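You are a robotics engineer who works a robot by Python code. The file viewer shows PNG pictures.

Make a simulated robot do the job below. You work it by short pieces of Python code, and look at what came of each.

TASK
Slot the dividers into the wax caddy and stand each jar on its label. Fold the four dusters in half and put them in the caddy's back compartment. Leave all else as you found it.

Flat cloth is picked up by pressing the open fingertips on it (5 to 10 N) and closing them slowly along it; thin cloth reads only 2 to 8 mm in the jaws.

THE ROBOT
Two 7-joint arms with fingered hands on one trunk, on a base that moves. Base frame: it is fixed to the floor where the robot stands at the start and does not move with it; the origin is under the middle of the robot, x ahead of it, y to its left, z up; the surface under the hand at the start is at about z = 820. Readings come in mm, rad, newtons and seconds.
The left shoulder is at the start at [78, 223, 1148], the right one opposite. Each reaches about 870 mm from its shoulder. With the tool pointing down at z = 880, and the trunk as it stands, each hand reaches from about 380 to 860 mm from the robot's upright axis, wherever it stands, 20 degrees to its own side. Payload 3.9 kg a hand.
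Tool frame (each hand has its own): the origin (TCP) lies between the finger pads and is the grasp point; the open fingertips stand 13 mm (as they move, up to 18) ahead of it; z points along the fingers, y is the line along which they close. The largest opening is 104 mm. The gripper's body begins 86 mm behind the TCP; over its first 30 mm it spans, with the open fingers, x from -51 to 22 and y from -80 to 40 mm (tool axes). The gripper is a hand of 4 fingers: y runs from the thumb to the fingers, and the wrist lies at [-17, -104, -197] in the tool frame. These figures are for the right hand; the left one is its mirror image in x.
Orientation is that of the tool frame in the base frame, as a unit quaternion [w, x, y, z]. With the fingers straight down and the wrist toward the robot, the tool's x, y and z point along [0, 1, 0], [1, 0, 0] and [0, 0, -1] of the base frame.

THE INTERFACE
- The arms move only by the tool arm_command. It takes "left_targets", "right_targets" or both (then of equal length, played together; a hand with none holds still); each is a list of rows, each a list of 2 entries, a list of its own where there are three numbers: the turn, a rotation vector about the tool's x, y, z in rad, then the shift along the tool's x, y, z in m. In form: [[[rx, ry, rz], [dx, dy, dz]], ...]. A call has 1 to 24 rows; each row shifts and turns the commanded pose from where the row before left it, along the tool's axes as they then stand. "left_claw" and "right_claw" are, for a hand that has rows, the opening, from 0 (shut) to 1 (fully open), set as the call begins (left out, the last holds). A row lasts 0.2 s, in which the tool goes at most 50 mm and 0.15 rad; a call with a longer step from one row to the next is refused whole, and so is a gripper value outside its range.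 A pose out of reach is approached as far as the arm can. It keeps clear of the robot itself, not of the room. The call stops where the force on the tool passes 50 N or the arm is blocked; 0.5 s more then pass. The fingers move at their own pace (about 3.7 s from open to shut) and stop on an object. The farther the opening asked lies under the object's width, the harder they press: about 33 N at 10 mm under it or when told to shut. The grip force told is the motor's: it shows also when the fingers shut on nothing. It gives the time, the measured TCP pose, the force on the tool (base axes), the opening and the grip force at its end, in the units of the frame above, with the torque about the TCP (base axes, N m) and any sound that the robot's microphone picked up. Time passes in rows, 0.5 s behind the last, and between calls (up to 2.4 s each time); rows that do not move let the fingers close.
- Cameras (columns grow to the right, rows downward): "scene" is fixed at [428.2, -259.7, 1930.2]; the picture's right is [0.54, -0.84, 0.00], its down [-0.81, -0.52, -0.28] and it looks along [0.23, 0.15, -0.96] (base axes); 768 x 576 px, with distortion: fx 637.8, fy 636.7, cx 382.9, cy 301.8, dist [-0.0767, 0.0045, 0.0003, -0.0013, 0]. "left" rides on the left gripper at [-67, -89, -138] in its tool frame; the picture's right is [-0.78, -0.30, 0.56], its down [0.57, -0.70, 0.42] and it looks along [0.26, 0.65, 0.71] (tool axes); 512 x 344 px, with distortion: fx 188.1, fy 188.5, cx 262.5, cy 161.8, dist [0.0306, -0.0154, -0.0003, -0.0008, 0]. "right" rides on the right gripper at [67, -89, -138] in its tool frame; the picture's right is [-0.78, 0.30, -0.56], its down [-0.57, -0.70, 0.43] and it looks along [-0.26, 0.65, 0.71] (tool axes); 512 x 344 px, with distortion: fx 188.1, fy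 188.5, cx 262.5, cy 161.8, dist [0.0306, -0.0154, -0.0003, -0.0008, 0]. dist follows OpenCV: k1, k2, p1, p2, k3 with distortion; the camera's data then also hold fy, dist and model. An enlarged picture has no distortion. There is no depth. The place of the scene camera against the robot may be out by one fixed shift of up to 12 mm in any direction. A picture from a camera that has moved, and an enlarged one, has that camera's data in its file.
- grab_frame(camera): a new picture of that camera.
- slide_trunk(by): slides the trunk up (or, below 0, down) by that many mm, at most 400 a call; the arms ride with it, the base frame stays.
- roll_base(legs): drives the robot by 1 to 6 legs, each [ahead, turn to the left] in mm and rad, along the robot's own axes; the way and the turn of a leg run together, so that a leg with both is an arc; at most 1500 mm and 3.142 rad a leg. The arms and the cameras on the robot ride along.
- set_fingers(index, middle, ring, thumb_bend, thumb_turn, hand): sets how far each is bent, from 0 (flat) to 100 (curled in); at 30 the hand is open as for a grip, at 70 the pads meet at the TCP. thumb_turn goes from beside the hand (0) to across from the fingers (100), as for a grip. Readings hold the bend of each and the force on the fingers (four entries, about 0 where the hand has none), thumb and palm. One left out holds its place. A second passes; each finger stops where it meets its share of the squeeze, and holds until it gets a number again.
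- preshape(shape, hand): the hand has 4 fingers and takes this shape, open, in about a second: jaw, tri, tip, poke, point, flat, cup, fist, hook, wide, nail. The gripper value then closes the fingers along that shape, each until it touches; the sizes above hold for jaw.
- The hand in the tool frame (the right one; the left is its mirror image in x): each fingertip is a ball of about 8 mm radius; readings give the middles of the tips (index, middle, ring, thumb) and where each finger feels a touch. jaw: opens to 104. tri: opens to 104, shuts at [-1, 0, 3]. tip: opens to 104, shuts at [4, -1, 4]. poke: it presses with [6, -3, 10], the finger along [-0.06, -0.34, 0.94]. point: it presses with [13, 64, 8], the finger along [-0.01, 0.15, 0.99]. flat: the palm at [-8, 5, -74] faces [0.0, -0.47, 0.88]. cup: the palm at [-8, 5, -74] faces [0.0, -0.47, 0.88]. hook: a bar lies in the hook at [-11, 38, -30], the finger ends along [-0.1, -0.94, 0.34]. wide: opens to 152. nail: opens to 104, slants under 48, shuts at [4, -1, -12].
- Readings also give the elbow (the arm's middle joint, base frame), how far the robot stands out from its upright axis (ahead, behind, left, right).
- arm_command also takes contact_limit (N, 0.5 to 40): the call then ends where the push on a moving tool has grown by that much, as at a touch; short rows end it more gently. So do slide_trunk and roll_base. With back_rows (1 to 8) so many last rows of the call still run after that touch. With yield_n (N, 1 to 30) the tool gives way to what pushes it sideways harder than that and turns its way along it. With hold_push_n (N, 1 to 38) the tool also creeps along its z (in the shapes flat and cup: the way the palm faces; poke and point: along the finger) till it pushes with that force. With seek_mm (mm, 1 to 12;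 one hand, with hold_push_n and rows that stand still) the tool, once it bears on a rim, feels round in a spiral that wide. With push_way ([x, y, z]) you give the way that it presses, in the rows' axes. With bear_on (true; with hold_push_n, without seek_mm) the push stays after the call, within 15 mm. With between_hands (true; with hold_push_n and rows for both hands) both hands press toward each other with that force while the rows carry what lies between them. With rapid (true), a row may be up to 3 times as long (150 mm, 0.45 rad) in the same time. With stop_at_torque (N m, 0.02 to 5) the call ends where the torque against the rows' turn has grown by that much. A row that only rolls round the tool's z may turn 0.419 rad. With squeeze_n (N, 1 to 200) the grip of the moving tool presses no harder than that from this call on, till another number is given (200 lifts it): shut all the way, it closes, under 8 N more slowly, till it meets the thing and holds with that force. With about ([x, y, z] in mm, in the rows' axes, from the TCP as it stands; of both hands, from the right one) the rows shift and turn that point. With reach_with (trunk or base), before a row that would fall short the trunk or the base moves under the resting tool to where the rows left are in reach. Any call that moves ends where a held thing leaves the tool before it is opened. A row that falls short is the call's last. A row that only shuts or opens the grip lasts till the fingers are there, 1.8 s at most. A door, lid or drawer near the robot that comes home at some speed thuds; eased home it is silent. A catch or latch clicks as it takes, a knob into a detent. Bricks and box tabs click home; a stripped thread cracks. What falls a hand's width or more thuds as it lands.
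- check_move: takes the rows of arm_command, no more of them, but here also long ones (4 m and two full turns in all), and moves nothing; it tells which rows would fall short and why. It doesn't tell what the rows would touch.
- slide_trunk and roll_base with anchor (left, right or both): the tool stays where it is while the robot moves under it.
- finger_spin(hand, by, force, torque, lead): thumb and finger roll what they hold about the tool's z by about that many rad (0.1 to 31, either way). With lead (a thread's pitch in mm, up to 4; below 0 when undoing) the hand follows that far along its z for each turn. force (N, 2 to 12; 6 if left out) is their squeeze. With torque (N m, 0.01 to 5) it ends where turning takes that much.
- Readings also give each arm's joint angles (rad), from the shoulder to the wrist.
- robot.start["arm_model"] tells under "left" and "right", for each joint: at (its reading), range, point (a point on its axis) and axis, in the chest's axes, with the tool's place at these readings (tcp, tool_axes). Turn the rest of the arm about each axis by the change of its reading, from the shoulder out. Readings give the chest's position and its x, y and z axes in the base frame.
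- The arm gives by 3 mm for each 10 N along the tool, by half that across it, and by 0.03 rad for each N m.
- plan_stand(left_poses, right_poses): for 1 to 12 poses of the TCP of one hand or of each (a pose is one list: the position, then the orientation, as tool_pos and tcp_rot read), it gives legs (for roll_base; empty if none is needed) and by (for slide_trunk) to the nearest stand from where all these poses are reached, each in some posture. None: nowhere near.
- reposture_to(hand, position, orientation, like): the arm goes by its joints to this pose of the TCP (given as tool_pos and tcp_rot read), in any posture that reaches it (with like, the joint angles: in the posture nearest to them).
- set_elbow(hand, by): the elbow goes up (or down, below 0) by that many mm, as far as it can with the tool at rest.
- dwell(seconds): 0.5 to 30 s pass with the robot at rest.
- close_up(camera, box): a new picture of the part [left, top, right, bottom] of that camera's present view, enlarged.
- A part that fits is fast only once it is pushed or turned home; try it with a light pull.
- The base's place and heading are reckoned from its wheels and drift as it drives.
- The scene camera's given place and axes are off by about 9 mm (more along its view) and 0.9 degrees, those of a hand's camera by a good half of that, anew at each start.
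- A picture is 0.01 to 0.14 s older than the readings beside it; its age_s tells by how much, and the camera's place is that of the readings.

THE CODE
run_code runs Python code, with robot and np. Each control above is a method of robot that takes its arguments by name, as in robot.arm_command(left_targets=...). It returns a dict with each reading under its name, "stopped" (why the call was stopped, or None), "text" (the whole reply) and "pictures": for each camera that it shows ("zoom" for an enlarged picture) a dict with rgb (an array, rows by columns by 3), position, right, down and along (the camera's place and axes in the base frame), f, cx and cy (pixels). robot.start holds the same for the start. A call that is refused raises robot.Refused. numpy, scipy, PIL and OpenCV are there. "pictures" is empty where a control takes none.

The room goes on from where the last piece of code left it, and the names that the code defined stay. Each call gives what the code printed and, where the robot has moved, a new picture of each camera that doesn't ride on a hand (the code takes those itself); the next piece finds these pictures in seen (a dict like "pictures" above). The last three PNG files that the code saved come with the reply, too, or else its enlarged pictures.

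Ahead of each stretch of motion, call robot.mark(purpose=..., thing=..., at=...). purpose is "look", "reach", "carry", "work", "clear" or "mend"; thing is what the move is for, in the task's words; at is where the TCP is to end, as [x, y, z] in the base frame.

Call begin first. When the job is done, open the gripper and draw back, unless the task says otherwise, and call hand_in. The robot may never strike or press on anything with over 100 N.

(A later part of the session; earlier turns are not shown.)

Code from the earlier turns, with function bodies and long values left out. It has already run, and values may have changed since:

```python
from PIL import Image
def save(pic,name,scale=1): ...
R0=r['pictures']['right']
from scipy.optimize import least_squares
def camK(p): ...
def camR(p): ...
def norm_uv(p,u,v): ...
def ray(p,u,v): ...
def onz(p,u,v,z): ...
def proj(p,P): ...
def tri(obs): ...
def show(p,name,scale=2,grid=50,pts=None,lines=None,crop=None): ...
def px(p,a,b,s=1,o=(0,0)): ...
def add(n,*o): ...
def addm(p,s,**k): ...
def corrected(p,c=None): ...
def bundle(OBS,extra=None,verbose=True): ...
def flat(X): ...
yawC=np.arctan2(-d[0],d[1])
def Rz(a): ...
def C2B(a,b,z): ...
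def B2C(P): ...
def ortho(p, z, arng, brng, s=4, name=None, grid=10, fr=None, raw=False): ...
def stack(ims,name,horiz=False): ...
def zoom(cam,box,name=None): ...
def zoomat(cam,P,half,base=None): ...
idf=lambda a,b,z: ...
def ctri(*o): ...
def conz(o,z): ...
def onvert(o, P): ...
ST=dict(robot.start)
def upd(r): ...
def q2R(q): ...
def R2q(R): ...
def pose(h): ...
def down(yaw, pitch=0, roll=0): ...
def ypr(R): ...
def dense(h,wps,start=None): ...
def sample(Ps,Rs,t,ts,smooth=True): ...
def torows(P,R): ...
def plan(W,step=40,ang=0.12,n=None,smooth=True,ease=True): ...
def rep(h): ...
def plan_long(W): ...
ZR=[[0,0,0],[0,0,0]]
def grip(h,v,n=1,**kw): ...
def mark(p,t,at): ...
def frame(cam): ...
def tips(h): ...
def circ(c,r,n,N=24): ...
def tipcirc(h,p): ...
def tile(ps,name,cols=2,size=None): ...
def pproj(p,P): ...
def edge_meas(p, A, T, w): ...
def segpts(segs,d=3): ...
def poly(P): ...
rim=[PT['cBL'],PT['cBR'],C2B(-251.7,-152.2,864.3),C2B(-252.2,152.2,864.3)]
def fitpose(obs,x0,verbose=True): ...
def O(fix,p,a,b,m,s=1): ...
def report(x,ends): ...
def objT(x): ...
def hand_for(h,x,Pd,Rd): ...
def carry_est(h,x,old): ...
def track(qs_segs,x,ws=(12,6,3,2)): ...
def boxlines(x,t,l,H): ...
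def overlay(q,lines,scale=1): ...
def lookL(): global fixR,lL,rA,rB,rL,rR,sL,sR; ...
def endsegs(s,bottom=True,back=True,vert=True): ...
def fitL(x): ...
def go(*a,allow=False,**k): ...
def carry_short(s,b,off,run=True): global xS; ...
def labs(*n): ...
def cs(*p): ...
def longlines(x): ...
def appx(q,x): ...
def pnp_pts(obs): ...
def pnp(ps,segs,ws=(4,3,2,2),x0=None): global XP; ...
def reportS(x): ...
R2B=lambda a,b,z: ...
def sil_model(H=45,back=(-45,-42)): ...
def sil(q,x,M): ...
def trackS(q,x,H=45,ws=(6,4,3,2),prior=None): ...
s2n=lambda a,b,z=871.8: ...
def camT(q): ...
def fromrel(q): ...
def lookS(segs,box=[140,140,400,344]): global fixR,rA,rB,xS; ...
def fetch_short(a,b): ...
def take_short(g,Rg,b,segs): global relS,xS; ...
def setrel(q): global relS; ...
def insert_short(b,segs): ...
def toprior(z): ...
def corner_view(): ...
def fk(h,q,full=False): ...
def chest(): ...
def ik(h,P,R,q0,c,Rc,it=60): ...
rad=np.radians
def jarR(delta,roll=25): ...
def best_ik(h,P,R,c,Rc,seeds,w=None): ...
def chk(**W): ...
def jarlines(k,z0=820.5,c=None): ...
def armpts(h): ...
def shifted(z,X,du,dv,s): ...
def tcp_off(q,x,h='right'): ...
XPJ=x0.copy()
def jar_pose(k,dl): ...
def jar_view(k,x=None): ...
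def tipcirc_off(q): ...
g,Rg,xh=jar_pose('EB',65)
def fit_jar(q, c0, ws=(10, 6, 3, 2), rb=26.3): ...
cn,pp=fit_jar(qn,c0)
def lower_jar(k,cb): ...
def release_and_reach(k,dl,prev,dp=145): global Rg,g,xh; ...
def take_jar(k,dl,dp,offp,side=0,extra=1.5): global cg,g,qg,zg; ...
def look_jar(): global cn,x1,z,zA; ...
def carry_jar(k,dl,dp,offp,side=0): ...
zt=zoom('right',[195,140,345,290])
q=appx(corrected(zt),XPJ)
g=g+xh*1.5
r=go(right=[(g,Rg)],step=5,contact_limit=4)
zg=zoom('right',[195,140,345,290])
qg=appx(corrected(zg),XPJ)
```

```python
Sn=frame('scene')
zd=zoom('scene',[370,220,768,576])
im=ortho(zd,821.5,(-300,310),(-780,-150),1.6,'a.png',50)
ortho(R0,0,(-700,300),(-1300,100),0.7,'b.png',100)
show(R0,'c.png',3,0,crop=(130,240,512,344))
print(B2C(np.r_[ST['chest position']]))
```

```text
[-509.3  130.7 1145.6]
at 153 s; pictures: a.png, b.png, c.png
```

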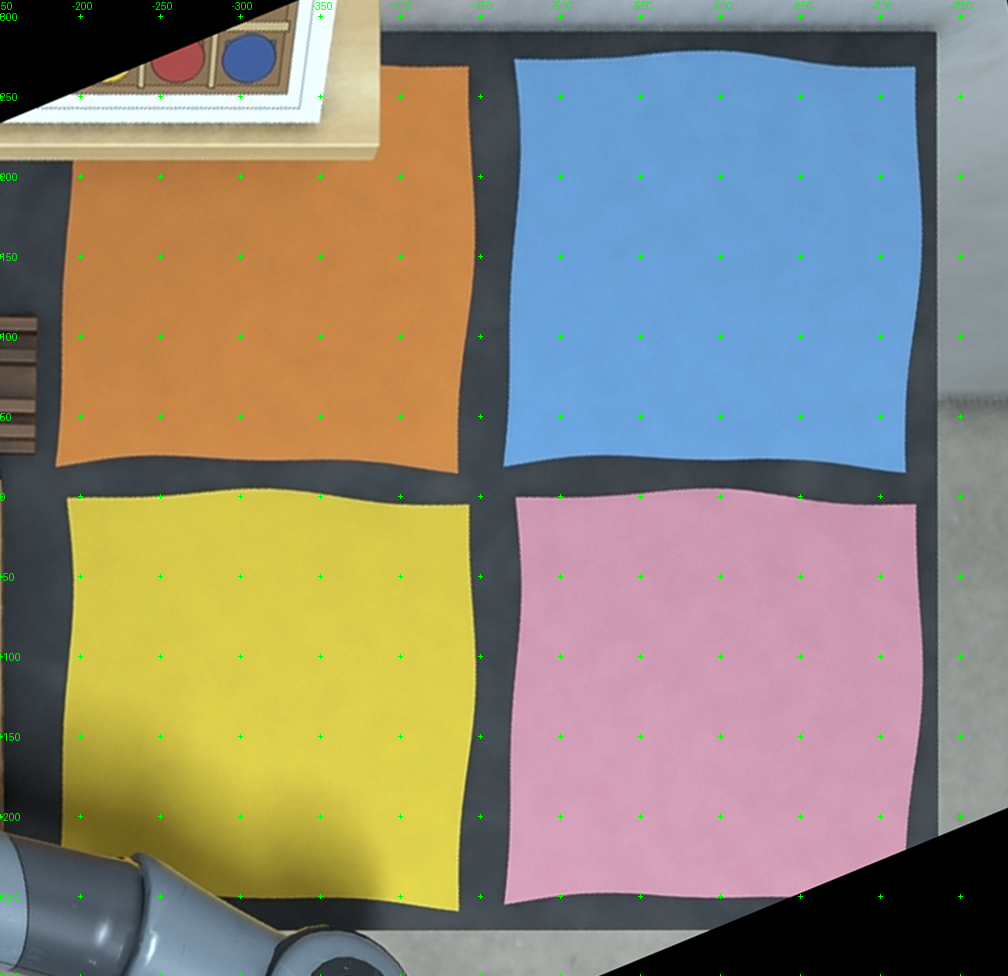

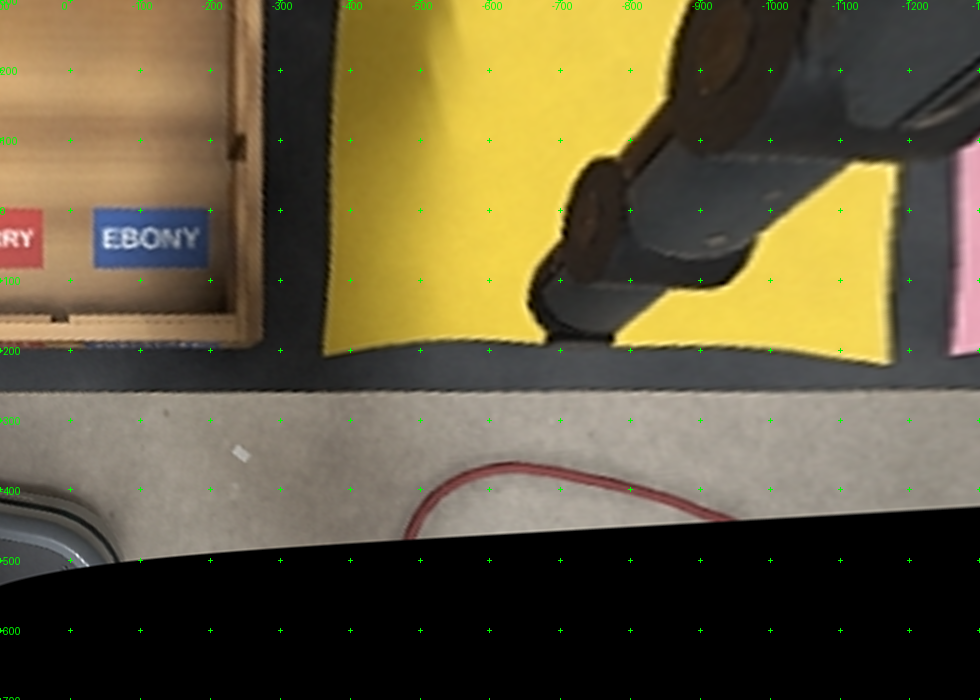

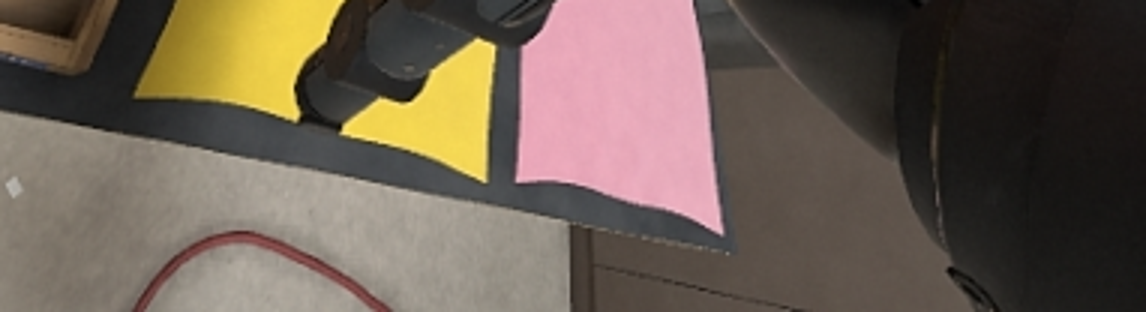

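```python
DUST=dict(yellow=(-126,-316),orange=(147,-316),pink=(-126,-596),blue=(147,-596))
HS=92
def wrist(h,a,b,z,yaw):
    o=down(yaw)@np.array([-17 if h=='right' else 17,-104,-197]);return np.array([a,b,z])+o
def dists(st,poses,yaw):
    a0,b0,th,dz=st;out=[]
    for (a,b,z) in poses:
        for h,s in(('left',1),('right',-1)):
            S=np.array([a0,b0,1147+dz])+Rz(th)@np.array([75,s*222,0])
            out.append(np.linalg.norm(wrist(h,a,b+s*HS,z,yaw)-S))
    return min(out),max(out)
GR={k:[(*v,834),(min(v[0],40),v[1],990)] for k,v in DUST.items()};GR['place']=[(-160,0,990),(-160,0,925),(-55,0,848)]
for a0 in(-600,-550,-500,-450):
  for b0 in(-150,-220,-300):
    print('stand',a0,b0)
    for k,ps in GR.items():
        s=''
        for dz in(0,100,200):
            ok=[t for t in range(-50,41,5) if (lambda d:d[0]>335 and d[1]<610)(dists((a0,b0,rad(t),dz),ps,rad(np.clip(t,-12,12))))]
            s+=f'  dz{dz}: '+(f'{min(ok)}..{max(ok)}' if ok else '-').ljust(9)
        print('   ',k.ljust(7),s)
```

```text
stand -600 -150
    yellow    dz0: -15..-10   dz100: -15..-10   dz200: -25..0   
    orange    dz0: -          dz100: -          dz200: -        
    pink      dz0: -50..-10   dz100: -40..-15   dz200: -30..-30 
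    blue      dz0: -          dz100: -          dz200: -        
    place     dz0: -          dz100: -          dz200: 10..15   
stand -600 -220
    yellow    dz0: -          dz100: -          dz200: -10..0   
    orange    dz0: -5..-5     dz100: -          dz200: -        
    pink      dz0: -50..5     dz100: -50..-5    dz200: -40..-15 
    blue      dz0: -          dz100: -          dz200: -        
    place     dz0: 20..20     dz100: 20..20     dz200: 5..30    
stand -600 -300
    yellow    dz0: -          dz100: -          dz200: -5..0    
    orange    dz0: -5..0      dz100: -          dz200: -        
    pink      dz0: -40..25    dz100: -40..15    dz200: -45..0   
    blue      dz0: -          dz100: -          dz200: -        
    place     dz0: 10..35     dz100: 10..35     dz200: 5..30    
stand -550 -150
    yellow    dz0: -          dz100: -          dz200: -15..-15 
    orange    dz0: -20..0     dz100: -10..-5    dz200: -        
    pink      dz0: -50..-5    dz100: -50..-10   dz200: -40..-25 
    blue      dz0: -          dz100: -          dz200: -        
    place     dz0: -          dz100: -          dz200: -        
stand -550 -220
    yellow    dz0: -          dz100: -          dz200: -        
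    orange    dz0: -15..5     dz100: -10..0     dz200: -        
    pink      dz0: -50..10    dz100: -50..5     dz200: -50..-10 
    blue      dz0: -          dz100: -          dz200: -        
    place     dz0: -          dz100: -          dz200: 20..20   
stand -550 -300
    yellow    dz0: -          dz100: -          dz200: -        
    orange    dz0: -15..10    dz100: -10..5     dz200: -        
    pink      dz0: -35..-15   dz100: -35..-15   dz200: -40..10  
    blue      dz0: -15..-15   dz100: -          dz200: -        
    place     dz0: 25..30     dz100: 25..30     dz200: 10..40   
stand -500 -150
    yellow    dz0: -          dz100: -          dz200: -        
    orange    dz0: -25..10    dz100: -25..5     dz200: -10..-5  
    pink      dz0: -50..0     dz100: -50..-10   dz200: -50..-20 
    blue      dz0: -          dz100: -          dz200: -        
    place     dz0: -          dz100: -          dz200: -        
stand -500 -220
    yellow    dz0: -          dz100: -          dz200: -        
    orange    dz0: -15..5     dz100: -20..5     dz200: -10..0   
    pink      dz0: -50..20    dz100: -50..10    dz200: -50..-5  
    blue      dz0: -20..-20   dz100: -          dz200: -        
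    place     dz0: -          dz100: -          dz200: -        
stand -500 -300
    yellow    dz0: -          dz100: -          dz200: -        
    orange    dz0: -10..10    dz100: -10..10    dz200: -10..5   
    pink      dz0: -30..-30   dz100: -30..-25   dz200: -40..-15 
    blue      dz0: -25..-5    dz100: -20..-15   dz200: -        
    place     dz0: -          dz100: -          dz200: 25..40   
stand -450 -150
    yellow    dz0: -          dz100: -          dz200: -        
    orange    dz0: -15..-10   dz100: -15..-5    dz200: -25..0   
    pink      dz0: -50..5     dz100: -50..-5    dz200: -50..-15 
    blue      dz0: -25..-25   dz100: -          dz200: -        
    place     dz0: -          dz100: -          dz200: -        
stand -450 -220
    yellow    dz0: -          dz100: -          dz200: -        
    orange    dz0: -          dz100: -5..-5     dz200: -15..0   
    pink      dz0: -45..40    dz100: -50..20    dz200: -50..0   
    blue      dz0: -30..-10   dz100: -25..-20   dz200: -        
    place     dz0: -          dz100: -          dz200: -        
stand -450 -300
    yellow    dz0: -          dz100: -          dz200: -        
    orange    dz0: -          dz100: -          dz200: -5..5    
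    pink      dz0: -          dz100: -          dz200: -35..-30 
    blue      dz0: -35..0     dz100: -30..-5    dz200: -20..-15 
    place     dz0: -50..-50   dz100: -          dz200: 35..35
at 153 s; pictures: none, as the robot has not moved
```

```python
def emu(st,a,b,z,yaw,pitch=0):
    # pose given in caddy frame, seen from stand st=(a0,b0,heading deg,dz) -> same robot-relative pose now
    a0,b0,th,dz=st;c,Rc=chest();hd=np.arctan2(Rc[1,0],Rc[0,0])
    loc=Rz(-rad(th))@np.array([a-a0,b-b0,z-dz]);return (np.array([c[0],c[1],0])+Rz(hd)@loc,down(hd+rad(yaw-th),rad(pitch)))
def cyc(stp,stl,k,toe=8,pit=(-10,-20)):
    ac,bc=DUST[k];W={}
    for h,s in(('left',1),('right',-1)):
        y=-s*toe;yy=y+np.clip(stp[2],-25,25)*.4
        w=[emu((0,0,0,0),520,s*150,960,-s*15),emu(stp,ac-30,bc+s*HS,920,yy),emu(stp,ac,bc+s*HS,834,yy),emu(stp,min(ac,60),bc+s*HS,905,yy),emu(stp,min(ac,0),bc+s*HS,990,yy,pit[0]),
           emu(stl,-150,s*HS,990,y,pit[0]),emu(stl,-160,s*HS,925,y,pit[0]),emu(stl,-55,s*HS,850,y,pit[1])]
        P,R=pose(h)
        w=([(P+[0,0,70],R),emu((0,0,0,0),480,-150,960,80)] if h=='right' else [(P,R),(P,R)])+w
        W[h]=w
    return chk(**W)
for st in[(-640,-200,0,0),(-640,-200,8,0),(-660,-200,0,0),(-640,-170,0,0),(-640,-200,0,80)]:
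    print(st,cyc(st,st,'yellow')[:600])
```

```text
(-640, -200, 0, 0) every row is in reach
(-640, -200, 8, 0) every row is in reach
(-660, -200, 0, 0) every row is in reach
(-640, -170, 0, 0) every row is in reach
(-640, -200, 0, 80) every row is in reach
at 153 s; pictures: scene
```

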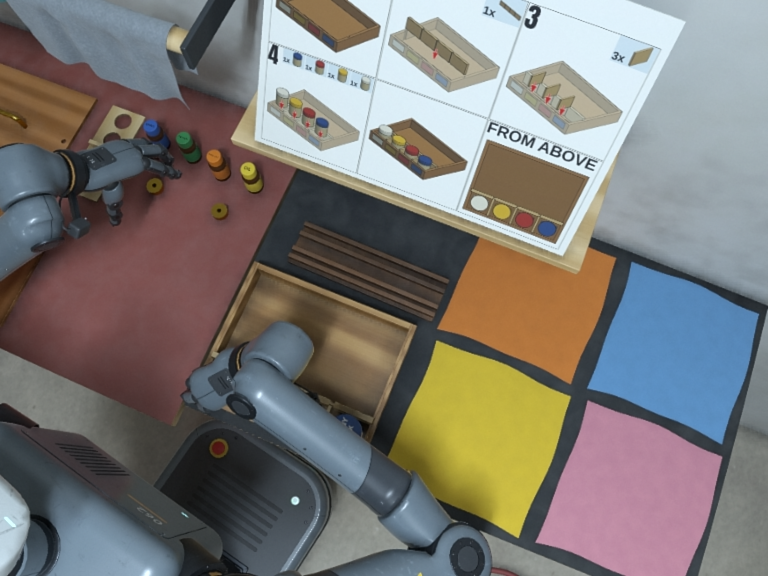

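```python
def short(t): return t.replace('\n',' | ')[:330]
for st in[(-600,-200,0,0),(-580,-200,0,0),(-580,-200,0,60),(-600,-230,0,0),(-570,-220,-5,80)]:
    for k in('yellow','orange','pink'):
        print(st,k,short(cyc(st,st,k)))
print()
for stp in[(-600,-200,-20,0),(-600,-200,-30,0)]: print(stp,'pink',short(cyc(stp,(-600,-200,0,0),'pink')))
for stp in[(-500,-230,-20,0),(-480,-220,-22,0),(-460,-220,-20,0),(-460,-200,-25,0)]: print(stp,'blue',short(cyc(stp,(-600,-200,0,0),'blue')))
```

```text
(-600, -200, 0, 0) yellow every row is in reach
(-600, -200, 0, 0) orange every row is in reach
(-600, -200, 0, 0) pink every row is in reach
(-580, -200, 0, 0) yellow every row is in reach
(-580, -200, 0, 0) orange every row is in reach
(-580, -200, 0, 0) pink left hand would fall short: row 8 (row 8: joint 4, 6 at its end (1 is at the shoulder); short by 136.0 mm and 0.0 rad; another posture of the arm reaches the last pose; with reach_with the robot looks for a place from which the rows are in reach)
(-580, -200, 0, 60) yellow every row is in reach
(-580, -200, 0, 60) orange every row is in reach
(-580, -200, 0, 60) pink left hand would fall short: row 5 (row 5: the arm would meet the robot's body; short by 10.0 mm and 0.0 rad; another posture of the arm reaches the last pose; with reach_with the robot looks for a place from which the rows are in reach)
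(-600, -230, 0, 0) yellow every row is in reach
(-600, -230, 0, 0) orange every row is in reach
(-600, -230, 0, 0) pink every row is in reach
(-570, -220, -5, 80) yellow left hand would fall short: row 8 (row 8: joint 4, 6 at its end (1 is at the shoulder); short by 102.0 mm and 0.017 rad; another posture of the arm reaches the last pose; with reach_with the robot looks for a place from which the rows are in reach)
(-570, -220, -5, 80) orange every row is in reach
(-570, -220, -5, 80) pink left hand would fall short: row 8 (row 8: joint 4, 6 at its end (1 is at the shoulder); short by 149.0 mm and 0.0 rad; another posture of the arm reaches the last pose; with reach_with the robot looks for a place from which the rows are in reach) | right hand would fall short: row 8 (row 8: the arm would meet the other arm; shor

(-600, -200, -20, 0) pink every row is in reach
(-600, -200, -30, 0) pink every row is in reach
(-500, -230, -20, 0) blue every row is in reach
(-480, -220, -22, 0) blue every row is in reach
(-460, -220, -20, 0) blue every row is in reach
(-460, -200, -25, 0) blue every row is in reach
at 153 s; pictures: scene
```

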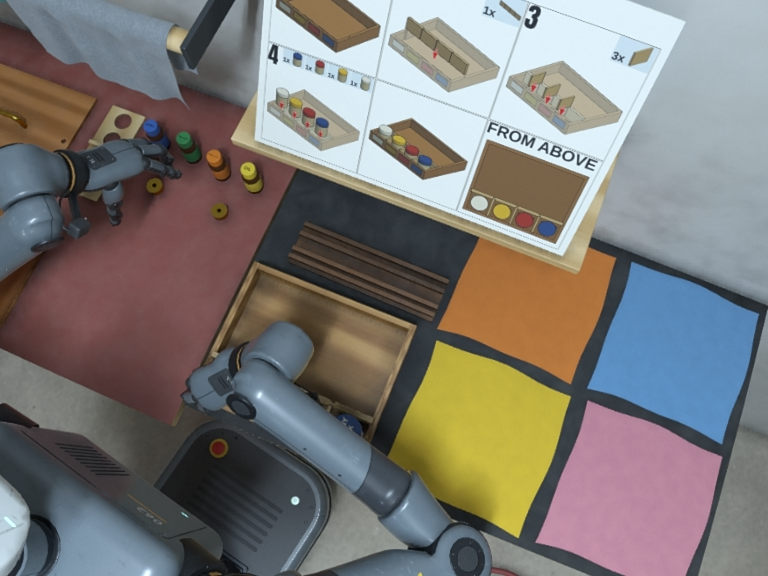

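```python
P,R=pose('right');PL,RL=pose('left')
mark('clear','clear jar',P+[0,0,45])
grip('right',0.62,n=1)
rdyR=emu((0,0,0,0),520,-130,965,10);rdyL=emu((0,0,0,0),520,130,965,-10)
c,Rc=chest()
WR=[(P+[0,0,32],R),(P+[35,-30,70],jarR(125,20)),((P+rdyR[0])/2+[20,-20,45],jarR(70,10)),rdyR]
WL=[(PL,RL),(PL+[2,-4,0],RL),(PL+(rdyL[0]-PL)*.35,RL),rdyL]
r=go(left=WL,right=WR,check=True);assert 'every row is in reach' in r['text']
mark('reach','yellow duster',rdyR[0])
go(left=WL,right=WR,step=38,ang=0.135,lc=0.62)
r=upd(robot.roll_base(legs=[[-92,rad(-20)],[0,rad(-59.8)]]));print(r['stopped'],ST['robot x, y, heading'],B2C(ST['chest position']),np.degrees(np.arctan2(chest()[1][1,0],chest()[1][0,0])-yawC))
R1=frame('right');L1=frame('left'); show(R1,'a.png',2,0);show(L1,'b.png',2,0)
stack([ortho(p,0,(-1100,-250),(-1100,100),0.6,None,100) for p in(L1,R1)],'c.png',True)
```

```text
right [409.5  33.4 889.6] [158.01, 0.08, -25.31] F [-0.4, -0.1, -0.2] M [0.03, -0.04, -0.02] gap 64.2 grip 0.1 elb [375.0, -401.0, 1016.0]
[[10.0, 39.8, 3.8], [-10.9, 40.2, 3.5], [-30.2, -6.8, -55.4], [-0.4, -41.3, 2.7]] [0.0, 0.1, 0.0, 0.1, 0.0, 0.0] None
27 rows: every row is in reach
left fingertips at the last pose, as now bent (base frame): [[685.0, 107.0, 962.0], [690.0, 129.0, 961.0], [694.0, 153.0, 966.0], [570.0, 140.0, 964.0]]
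right fingertips at the last pose, as now bent (base frame): [[666.0, -114.0, 961.0], [669.0, -135.0, 961.0], [626.0, -162.0, 1021.0], [587.0, -138.0, 962.0]]
left [628.8 129.  965.1] [-9.98, -0.1, -0.24] F [0.4, -0.1, 0.0] M [0.01, 0.06, 0.0] gap 63.2 grip 0.1 elb [344.9, 402.0, 980.3]
right [ 628.  -130.8  965.4] [9.65, 0.19, -0.31] F [-0.2, 0.1, -0.2] M [0.0, -0.06, -0.01] gap 64.5 grip 0.0 elb [346.8, -426.9, 1016.9]
["left joints allow a turn about the tool's z of: [4.014, -1.745]", "right joints allow a turn about the tool's z of: [1.745, -4.014]"]
None [16.5, 17.1, -1.365] [-594.9  161.9 1144.8] -88.21854577602494
at 164 s; pictures: scene, a.png, b.png, c.png
```

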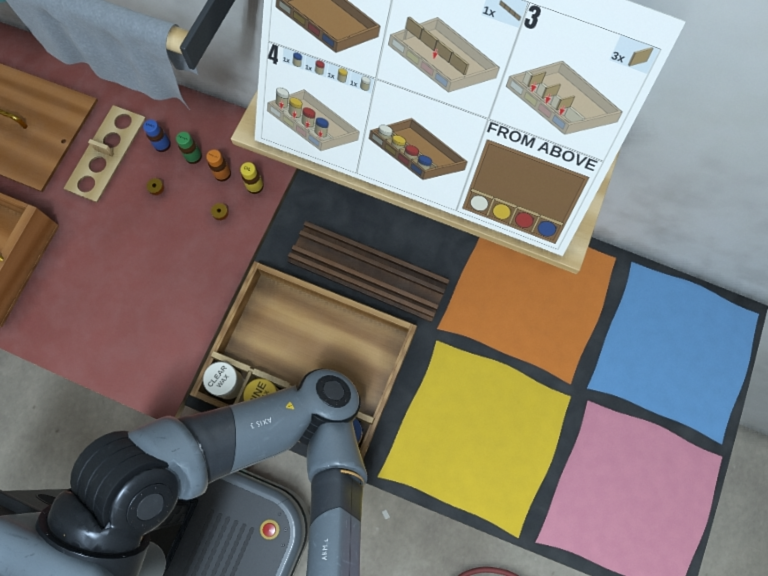

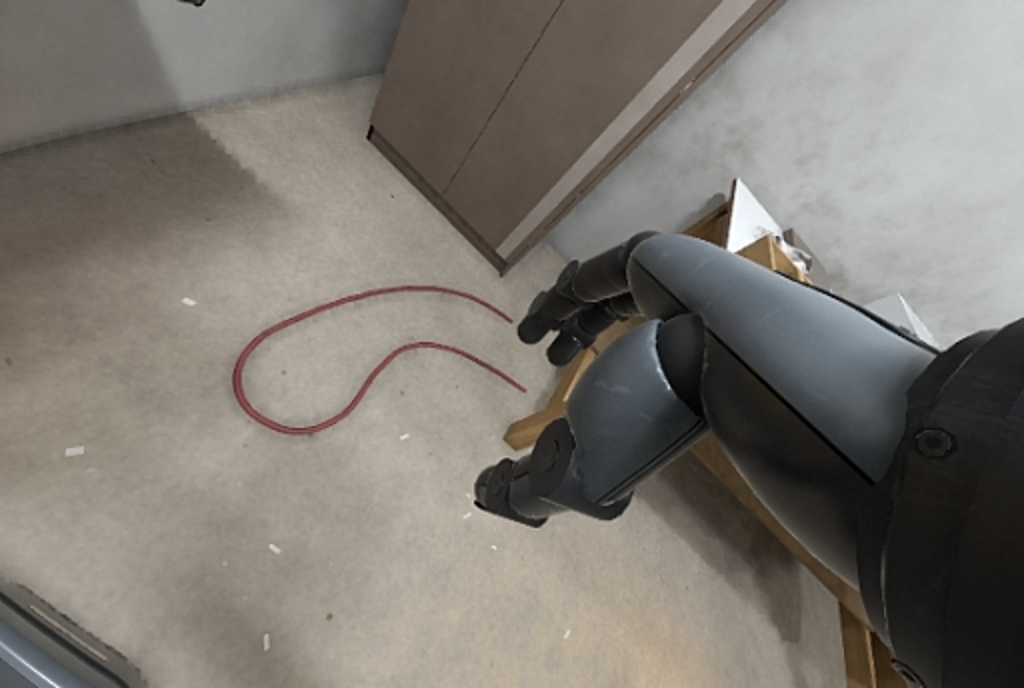

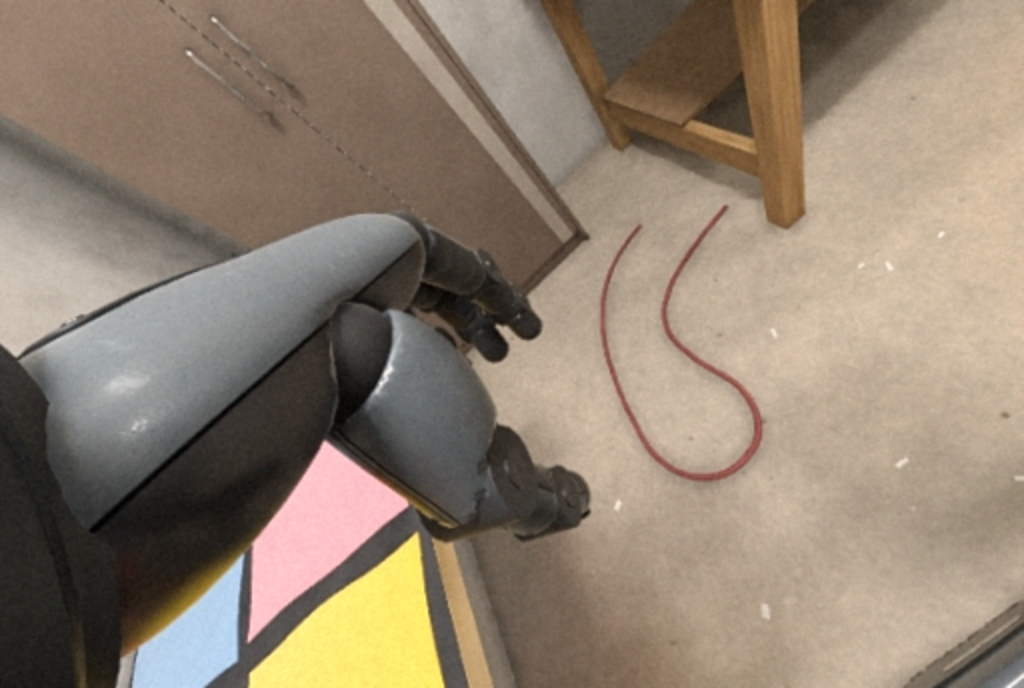

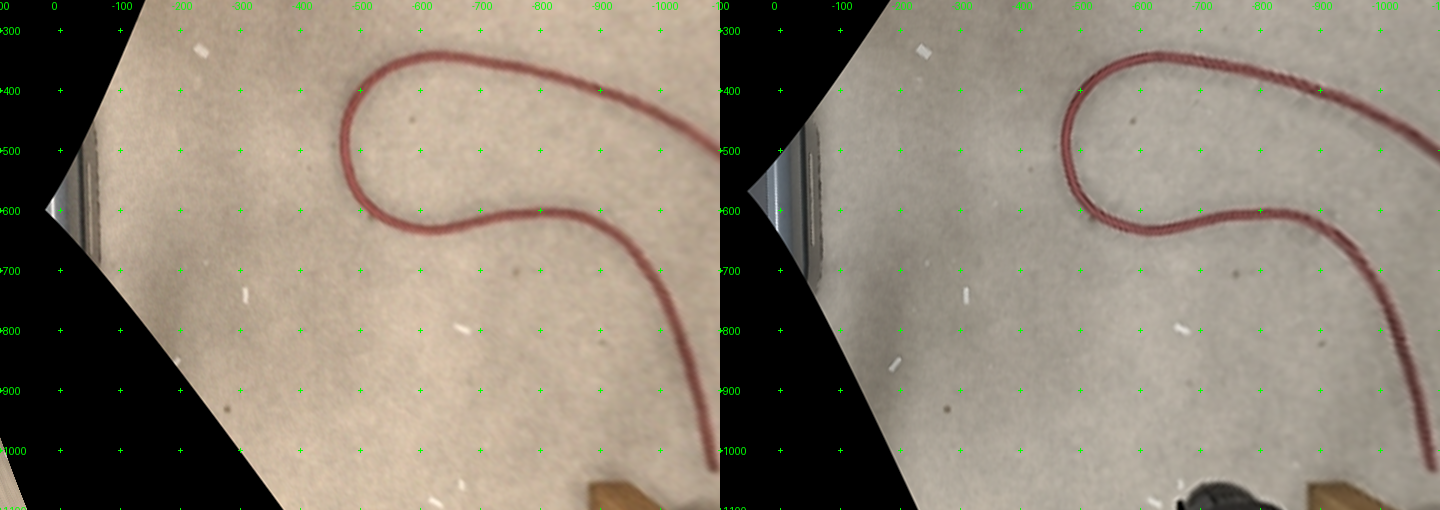

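```python
mark('reach','yellow duster',C2B(-80,-330,965))
r=upd(robot.roll_base(legs=[[362,0],[0,rad(90)]]));print(r['stopped'],ST['robot x, y, heading'],B2C(ST['chest position']),np.degrees(np.arctan2(chest()[1][1,0],chest()[1][0,0])-yawC))
rep('left');rep('right')
R1=frame('right');L1=frame('left'); show(R1,'a.png',2,0);show(L1,'b.png',2,0)
```

```text
None [93.2, -349.8, 0.171] [-585.4 -210.  1145. ] -0.25469617518388504
left [ 583.5 -130.8  965.2] [-0.49, -0.24, -0.08] F [0.2, 0.2, 0.1] M [-0.03, 0.04, -0.02] gap 63.2 grip 0.0 elb [256.0, 88.9, 980.1]
right [ 627.6 -386.2  965.3] [19.7, 0.15, -0.39] F [-0.1, 0.2, 0.1] M [-0.02, -0.01, -0.01] gap 64.5 grip 0.1 elb [402.8, -726.9, 1017.1]
at 170 s; pictures: scene, a.png, b.png
```

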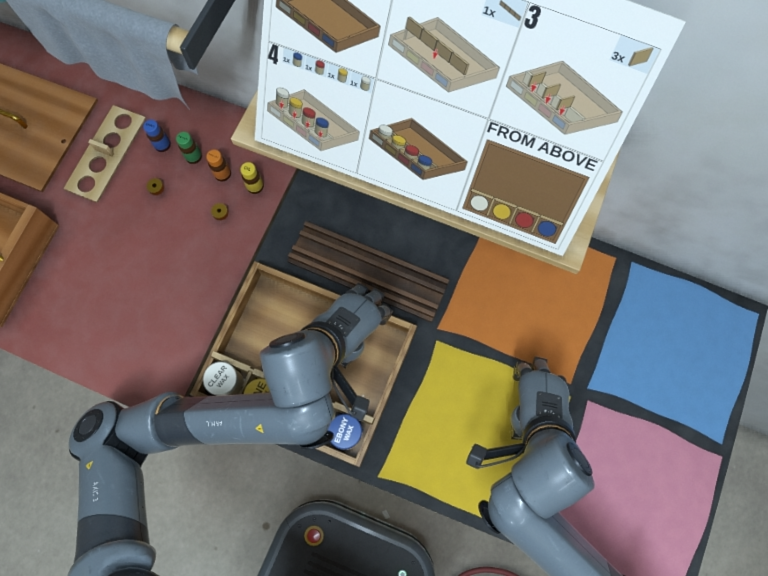

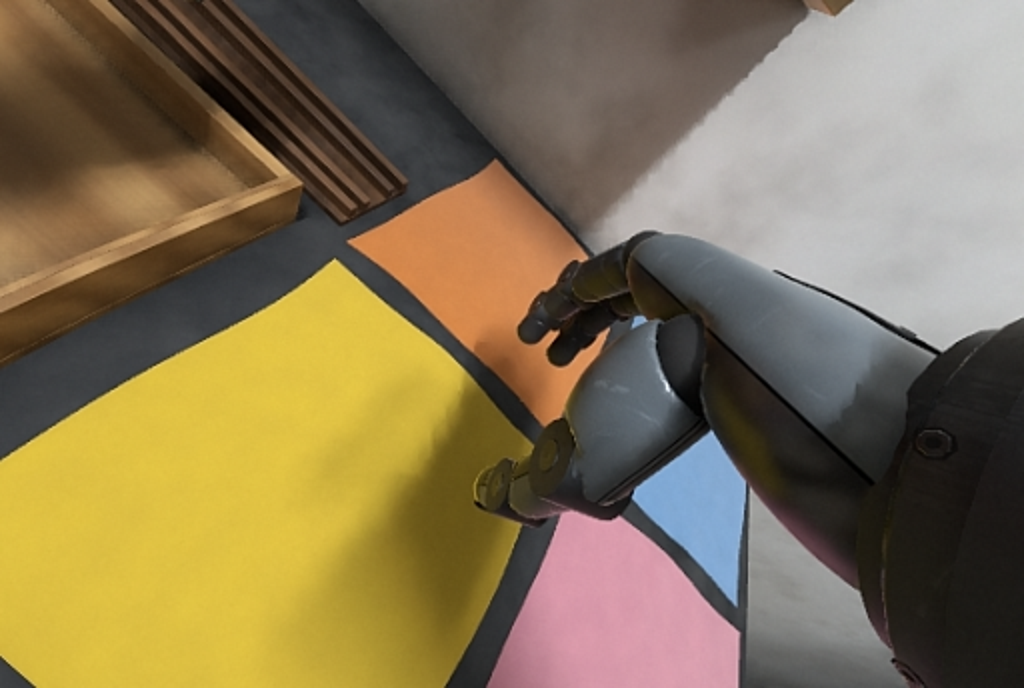

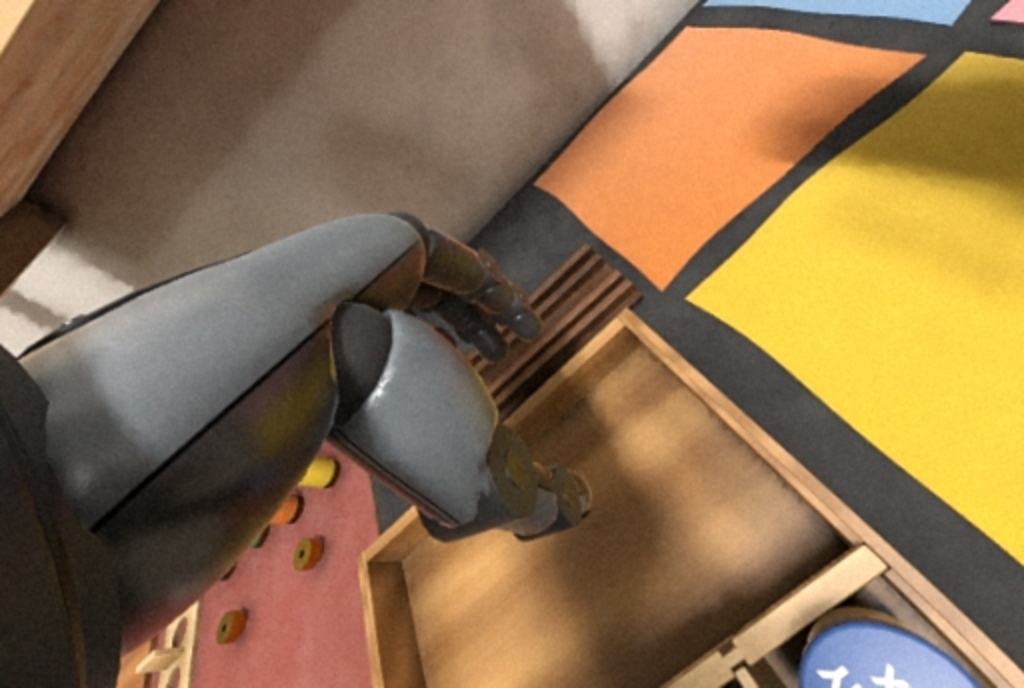

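```python
K=lambda a,b:C2B(a,b,821.5)
oR=[(px(R1,335,258,2),K(0,-192)),(px(R1,347,240,2),K(19,-185)),(px(R1,496,158,2),K(273,-191.5)),(px(R1,302,183,2),rim[1]),(px(R1,741,631,2),K(-5,-722)),(px(R1,737,606,2),K(15,-716))]
oL=[(px(L1,685,298,2),K(0,-192)),(px(L1,664,291,2),K(19,-185)),(px(L1,535,185,2),K(273,-191.5)),(px(L1,689,27,2),K(268.5,-442.5)),(px(L1,926,54,2),K(15,-436)),(px(L1,966,51,2),K(-5,-443)),(px(L1,953,25,2),K(19,-464.5)),(px(L1,627,308,2),rim[1]),(px(L1,361,556,2),rim[0])]
def pnp_pts(obs,pr=(15,.03)):
    def f(x): return np.concatenate([pproj(appx(corrected(p),x),X)[0]-[u,v] for (p,u,v),X in obs]+[x[:3]/pr[0],x[3:]/pr[1]])
    s=least_squares(f,np.zeros(6),x_scale=[1,1,1,.005,.005,.005]);print('pts',s.x[:3],np.degrees(s.x[3:]).round(2),f(s.x)[:-6]);return s.x
xr=pnp_pts(oR);xl=pnp_pts(oL)
print(Rz(yawC).T@tcp_off(corrected(R1),xr,'right'),Rz(yawC).T@tcp_off(corrected(L1),xl,'left'))
```

```text
pts [-8.9 -0.3 -1.9] [0.1 0.  0.1] [ 0.2 -0.4 -0.5  0.2 -0.3 -0.4  0.3  0.3 -0.3  0.1  0.3  0.1]
pts [-8.2 -1.9 -0.5] [ 0.3 -0.3  0.1] [ 0.1 -0.1 -0.8  0.2 -0.  -0.1 -0.6  0.1  0.7  0.2  0.2 -0.  -0.5 -0.1  0.5 -0.1  0.  -0.2]
[-8.8  1.7 -2. ] [-7.7  0.3  0.3]
at 170 s; pictures: none, as the robot has not moved
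```

```python
OFF={'right':np.array([-8.8,1.7,-2.]),'left':np.array([-7.7,0.3,0.3])};XC={'right':xr,'left':xl}
def Wp(h,a,b,z,yaw=0,pitch=0):
    return (C2B(*(np.array([a,b,z])-OFF[h])),down(yawC+rad(yaw),rad(pitch)))
def true(h): return B2C(pose(h)[0])+OFF[h]
SG={'left':1,'right':-1};TOE=8
def both(f,**k): return go(left=f('left',1),right=f('right',-1),**k)
def okmove(f):
    r=both(f,check=True);assert 'every row is in reach' in r['text']
GP={'left':(-124,-226),'right':(-129,-410)}
f=lambda h,s:[Wp(h,GP[h][0]+8,GP[h][1]+(30 if s>0 else 8),925,-s*TOE),Wp(h,*GP[h],875,-s*TOE),Wp(h,*GP[h],841,-s*TOE)]
okmove(f)
mark('reach','yellow duster',Wp('right',*GP['right'],835)[0])
upd(robot.preshape(shape='tri',hand='left'))
both(f,lc=0.62,rc=0.62,step=26)
print(true('left'),true('right'),ST['left_fingertips'],ST['right_fingertips'])
def views(name='a.png'):
    L=zoom('left',[150,100,420,344]);R_=zoom('right',[100,100,370,344])
    stack([Image.fromarray(p['rgb']).resize((768,519),Image.BICUBIC) for p in(L,R_)],name,True)
views()
```

```text
7 rows: every row is in reach
left fingertips at the last pose, as now bent (base frame): [[598.0, -290.0, 837.0], [597.0, -269.0, 837.0], [596.0, -247.0, 841.0], [517.0, -283.0, 838.0]]
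right fingertips at the last pose, as now bent (base frame): [[621.0, -443.0, 839.0], [628.0, -463.0, 839.0], [589.0, -496.0, 897.0], [547.0, -478.0, 840.0]]
left [ 557.7 -281.7  840.7] [1.94, -0.16, -0.0] F [0.4, 0.1, 0.0] M [-0.01, 0.06, 0.0] gap 64.2 grip 0.0 elb [283.9, 20.1, 937.8]
right [ 586.1 -464.6  842.5] [18.23, 0.23, 0.12] F [-0.1, 0.0, -0.3] M [0.01, -0.03, 0.0] gap 64.5 grip 0.0 elb [282.9, -790.0, 993.0]
["left joints allow a turn about the tool's z of: [4.363, -0.524]", "right joints allow a turn about the tool's z of: [0.698, -4.189]"]
[-124.2 -226.2  841. ] [-129.4 -409.8  840.5] [[-10.2, 40.6, 3.7], [11.5, 39.9, 4.1], [30.1, -7.2, -54.0], [0.2, -41.1, 3.0]] [[10.0, 39.8, 3.8], [-10.9, 40.2, 3.5], [-30.1, -6.1, -53.6], [-0.4, -41.3, 2.7]]
at 174 s; pictures: scene, a.png
```

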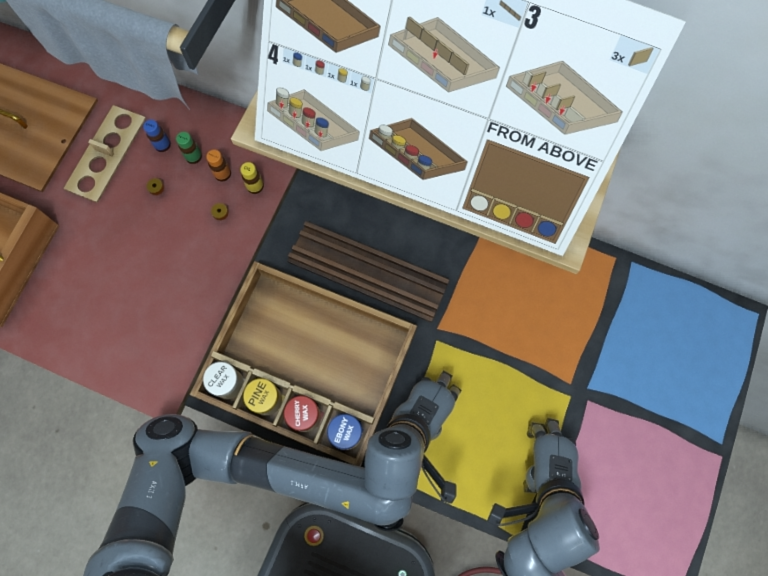

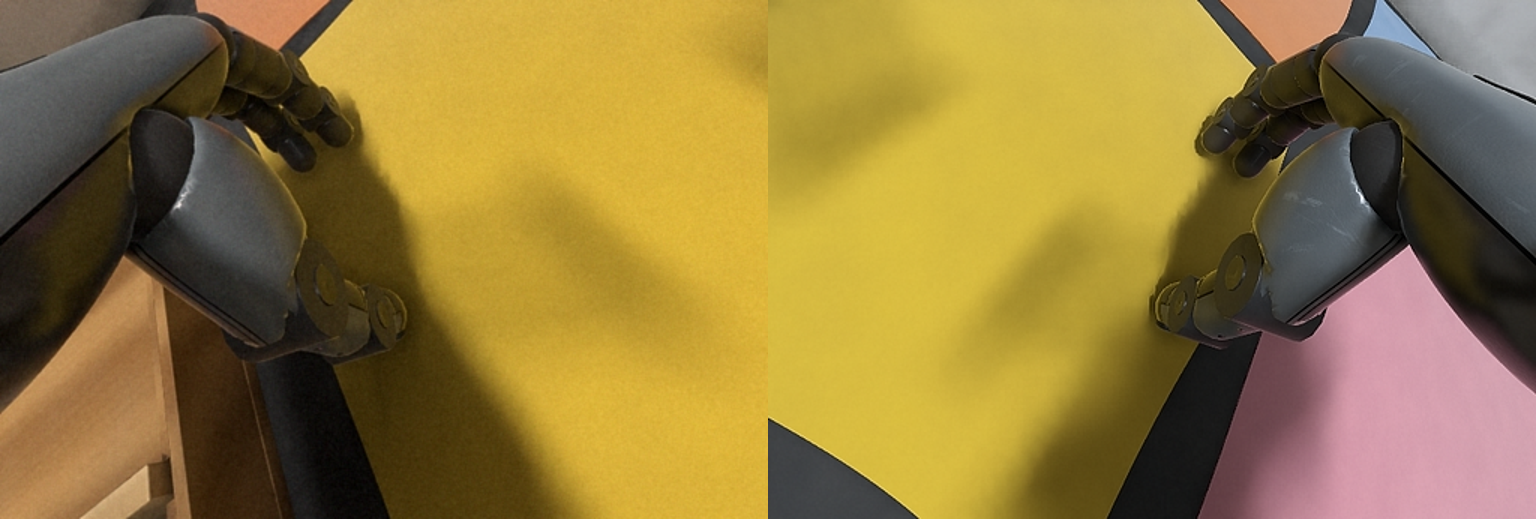

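```python
def still(n,**k):
    r=upd(robot.arm_command(left_targets=[ZR]*n,right_targets=[ZR]*n,**k))
    for h in SG: print(h,true(h),'F',ST[h+'_wrist_force'],'gap',ST[h+'_finger_gap'],'grip',ST[h+'_grip_force'],ST[h+'_finger forces'],ST[h+'_fingertips'])
    print([l for l in r['text'].split('\n') if not any(l.startswith(k) for k in ('left','right','clock','trunk travel','robot x','stands out','chest'))],r['stopped'],ST['clock']);return r
mark('work','yellow duster',Wp('right',*GP['right'],834)[0])
r=still(6,hold_push_n=7)
views()
```

```text
left [-124.3 -226.5  831.9] F [1.2, 0.1, 7.2] gap 63.9 grip 0.0 [0.0, 0.0, 0.1, 0.0, 0.1, 0.1] [[-10.2, 40.6, 3.7], [11.0, 41.1, 3.5], [30.1, -7.2, -54.0], [0.2, -41.1, 3.0]]
right [-129.  -410.3  833.2] F [-0.3, -0.7, 7.3] gap 64.8 grip 0.1 [0.0, 0.0, 0.1, 0.0, 0.1, 0.0] [[10.0, 39.8, 3.8], [-10.6, 40.0, 3.1], [-30.1, -6.1, -53.6], [-0.4, -41.3, 2.7]]
[] None 174.9
at 175 s; pictures: scene, a.png
```

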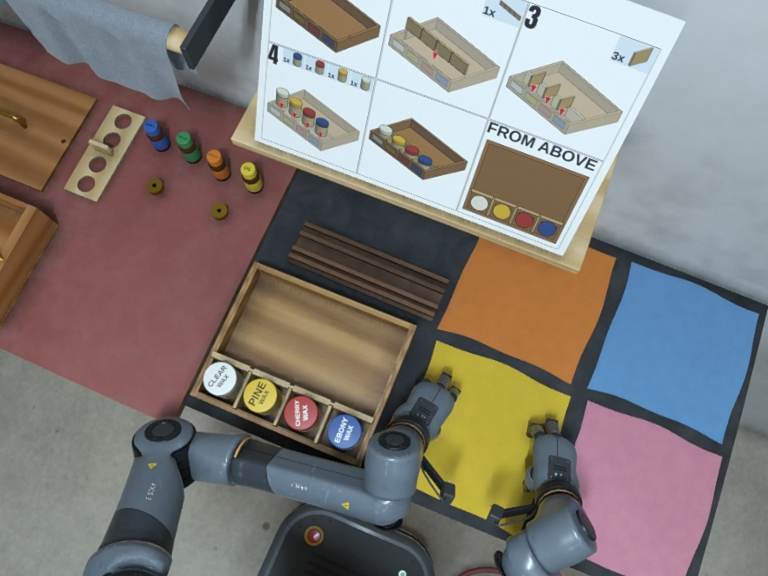

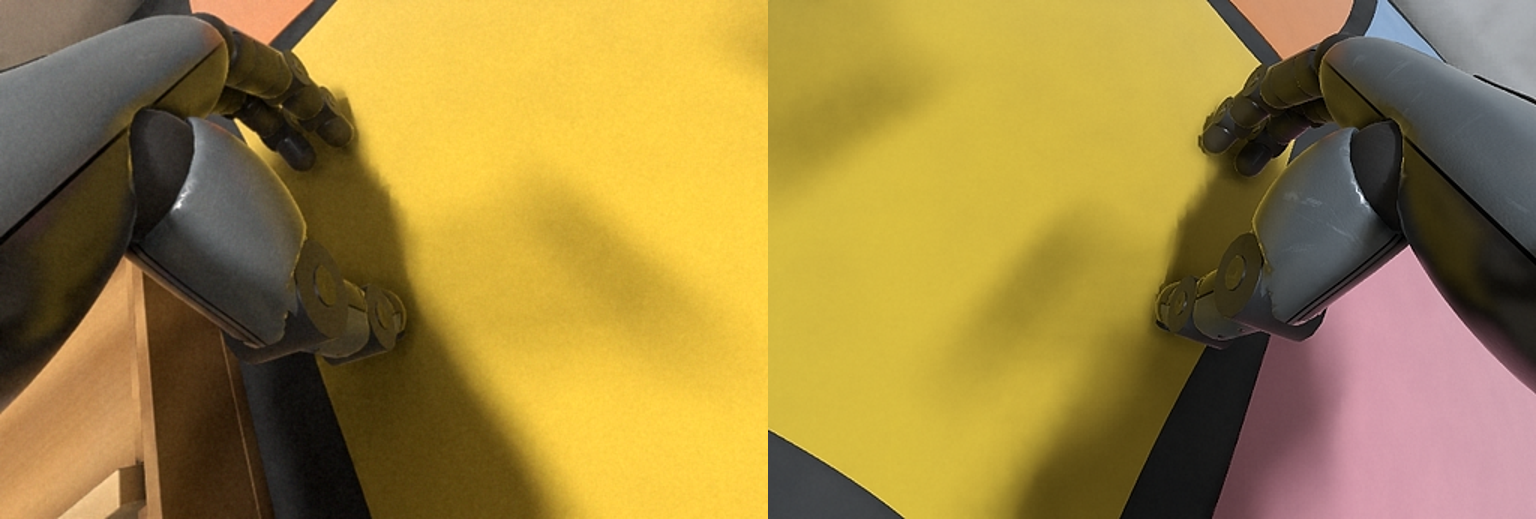

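```python
def cop():
    for h in SG:
        P,R=pose(h);F=R.T@np.array(ST[h+'_wrist_force']);M=R.T@np.array(ST[h+'_moment'])*1000
        print(h,'F tool',F,'M',M,'centre of pressure y',round((M[0]+12*F[1])/F[2],1),'x',round(-(M[1]-12*F[0])/F[2],1))
cop()
```

```text
left F tool [ 0.   1.3 -7.2] M [88.6 43.1 -9.8] centre of pressure y -14.4 x 5.9
right F tool [-0.6 -0.5 -7.3] M [-218.5 -103.8   29.8] centre of pressure y 30.7 x -13.2
at 175 s; pictures: none, as the robot has not moved
```

```python
def tilt(d): return [[-rad(d),0,0],[0,0,0]]
r=upd(robot.arm_command(left_targets=[tilt(-0.25)]+[ZR]*17,right_targets=[tilt(0.7)]+[ZR]*17,left_claw=0.0,right_claw=0.0,hold_push_n=8,squeeze_n=7))
def st2():
    for h in SG: print(h,true(h),'F',ST[h+'_wrist_force'],'gap',ST[h+'_finger_gap'],'grip',ST[h+'_grip_force'],ST[h+'_finger forces'],ST[h+'_fingertips'],'elb',B2C(ST[h+'_elbow']))
    print(ST['stopped'],ST['clock'])
st2();cop();views()
z=zoom('scene',[370,320,610,540],'b.png')
```

```text
left [-122.6 -226.4  831.7] F [1.0, -1.1, 1.8] gap 28.8 grip 7.3 [0.0, 0.0, 0.1, 0.0, 0.0, 0.0] [[-8.0, 17.1, 2.5], [11.7, 30.9, 2.8], [30.0, -5.5, -64.3], [-0.5, -13.0, 1.1]] elb [-336.7  120.3  935.1]
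right [-130.2 -409.5  834. ] F [1.1, 0.7, 2.1] gap 13.9 grip 0.1 [0.0, 0.0, 0.0, 0.0, 0.0, 0.0] [[8.2, 10.4, 5.0], [-11.6, 11.3, 4.0], [-29.8, -6.5, -55.5], [-0.3, -23.3, 3.5]] elb [-478.9 -677.3  989.8]
stopped in row 18 (right hand): the held thing left the tool; the commanded pose is now the measured one 179.1
left F tool [-1.1  1.  -1.8] M [-41.7  48.9 -19.3] centre of pressure y 16.7 x 35.0
right F tool [ 0.3  1.3 -2.1] M [-22.2 -28.4   9.9] centre of pressure y 3.3 x -15.4
at 180 s; pictures: scene, a.png, b.png
```

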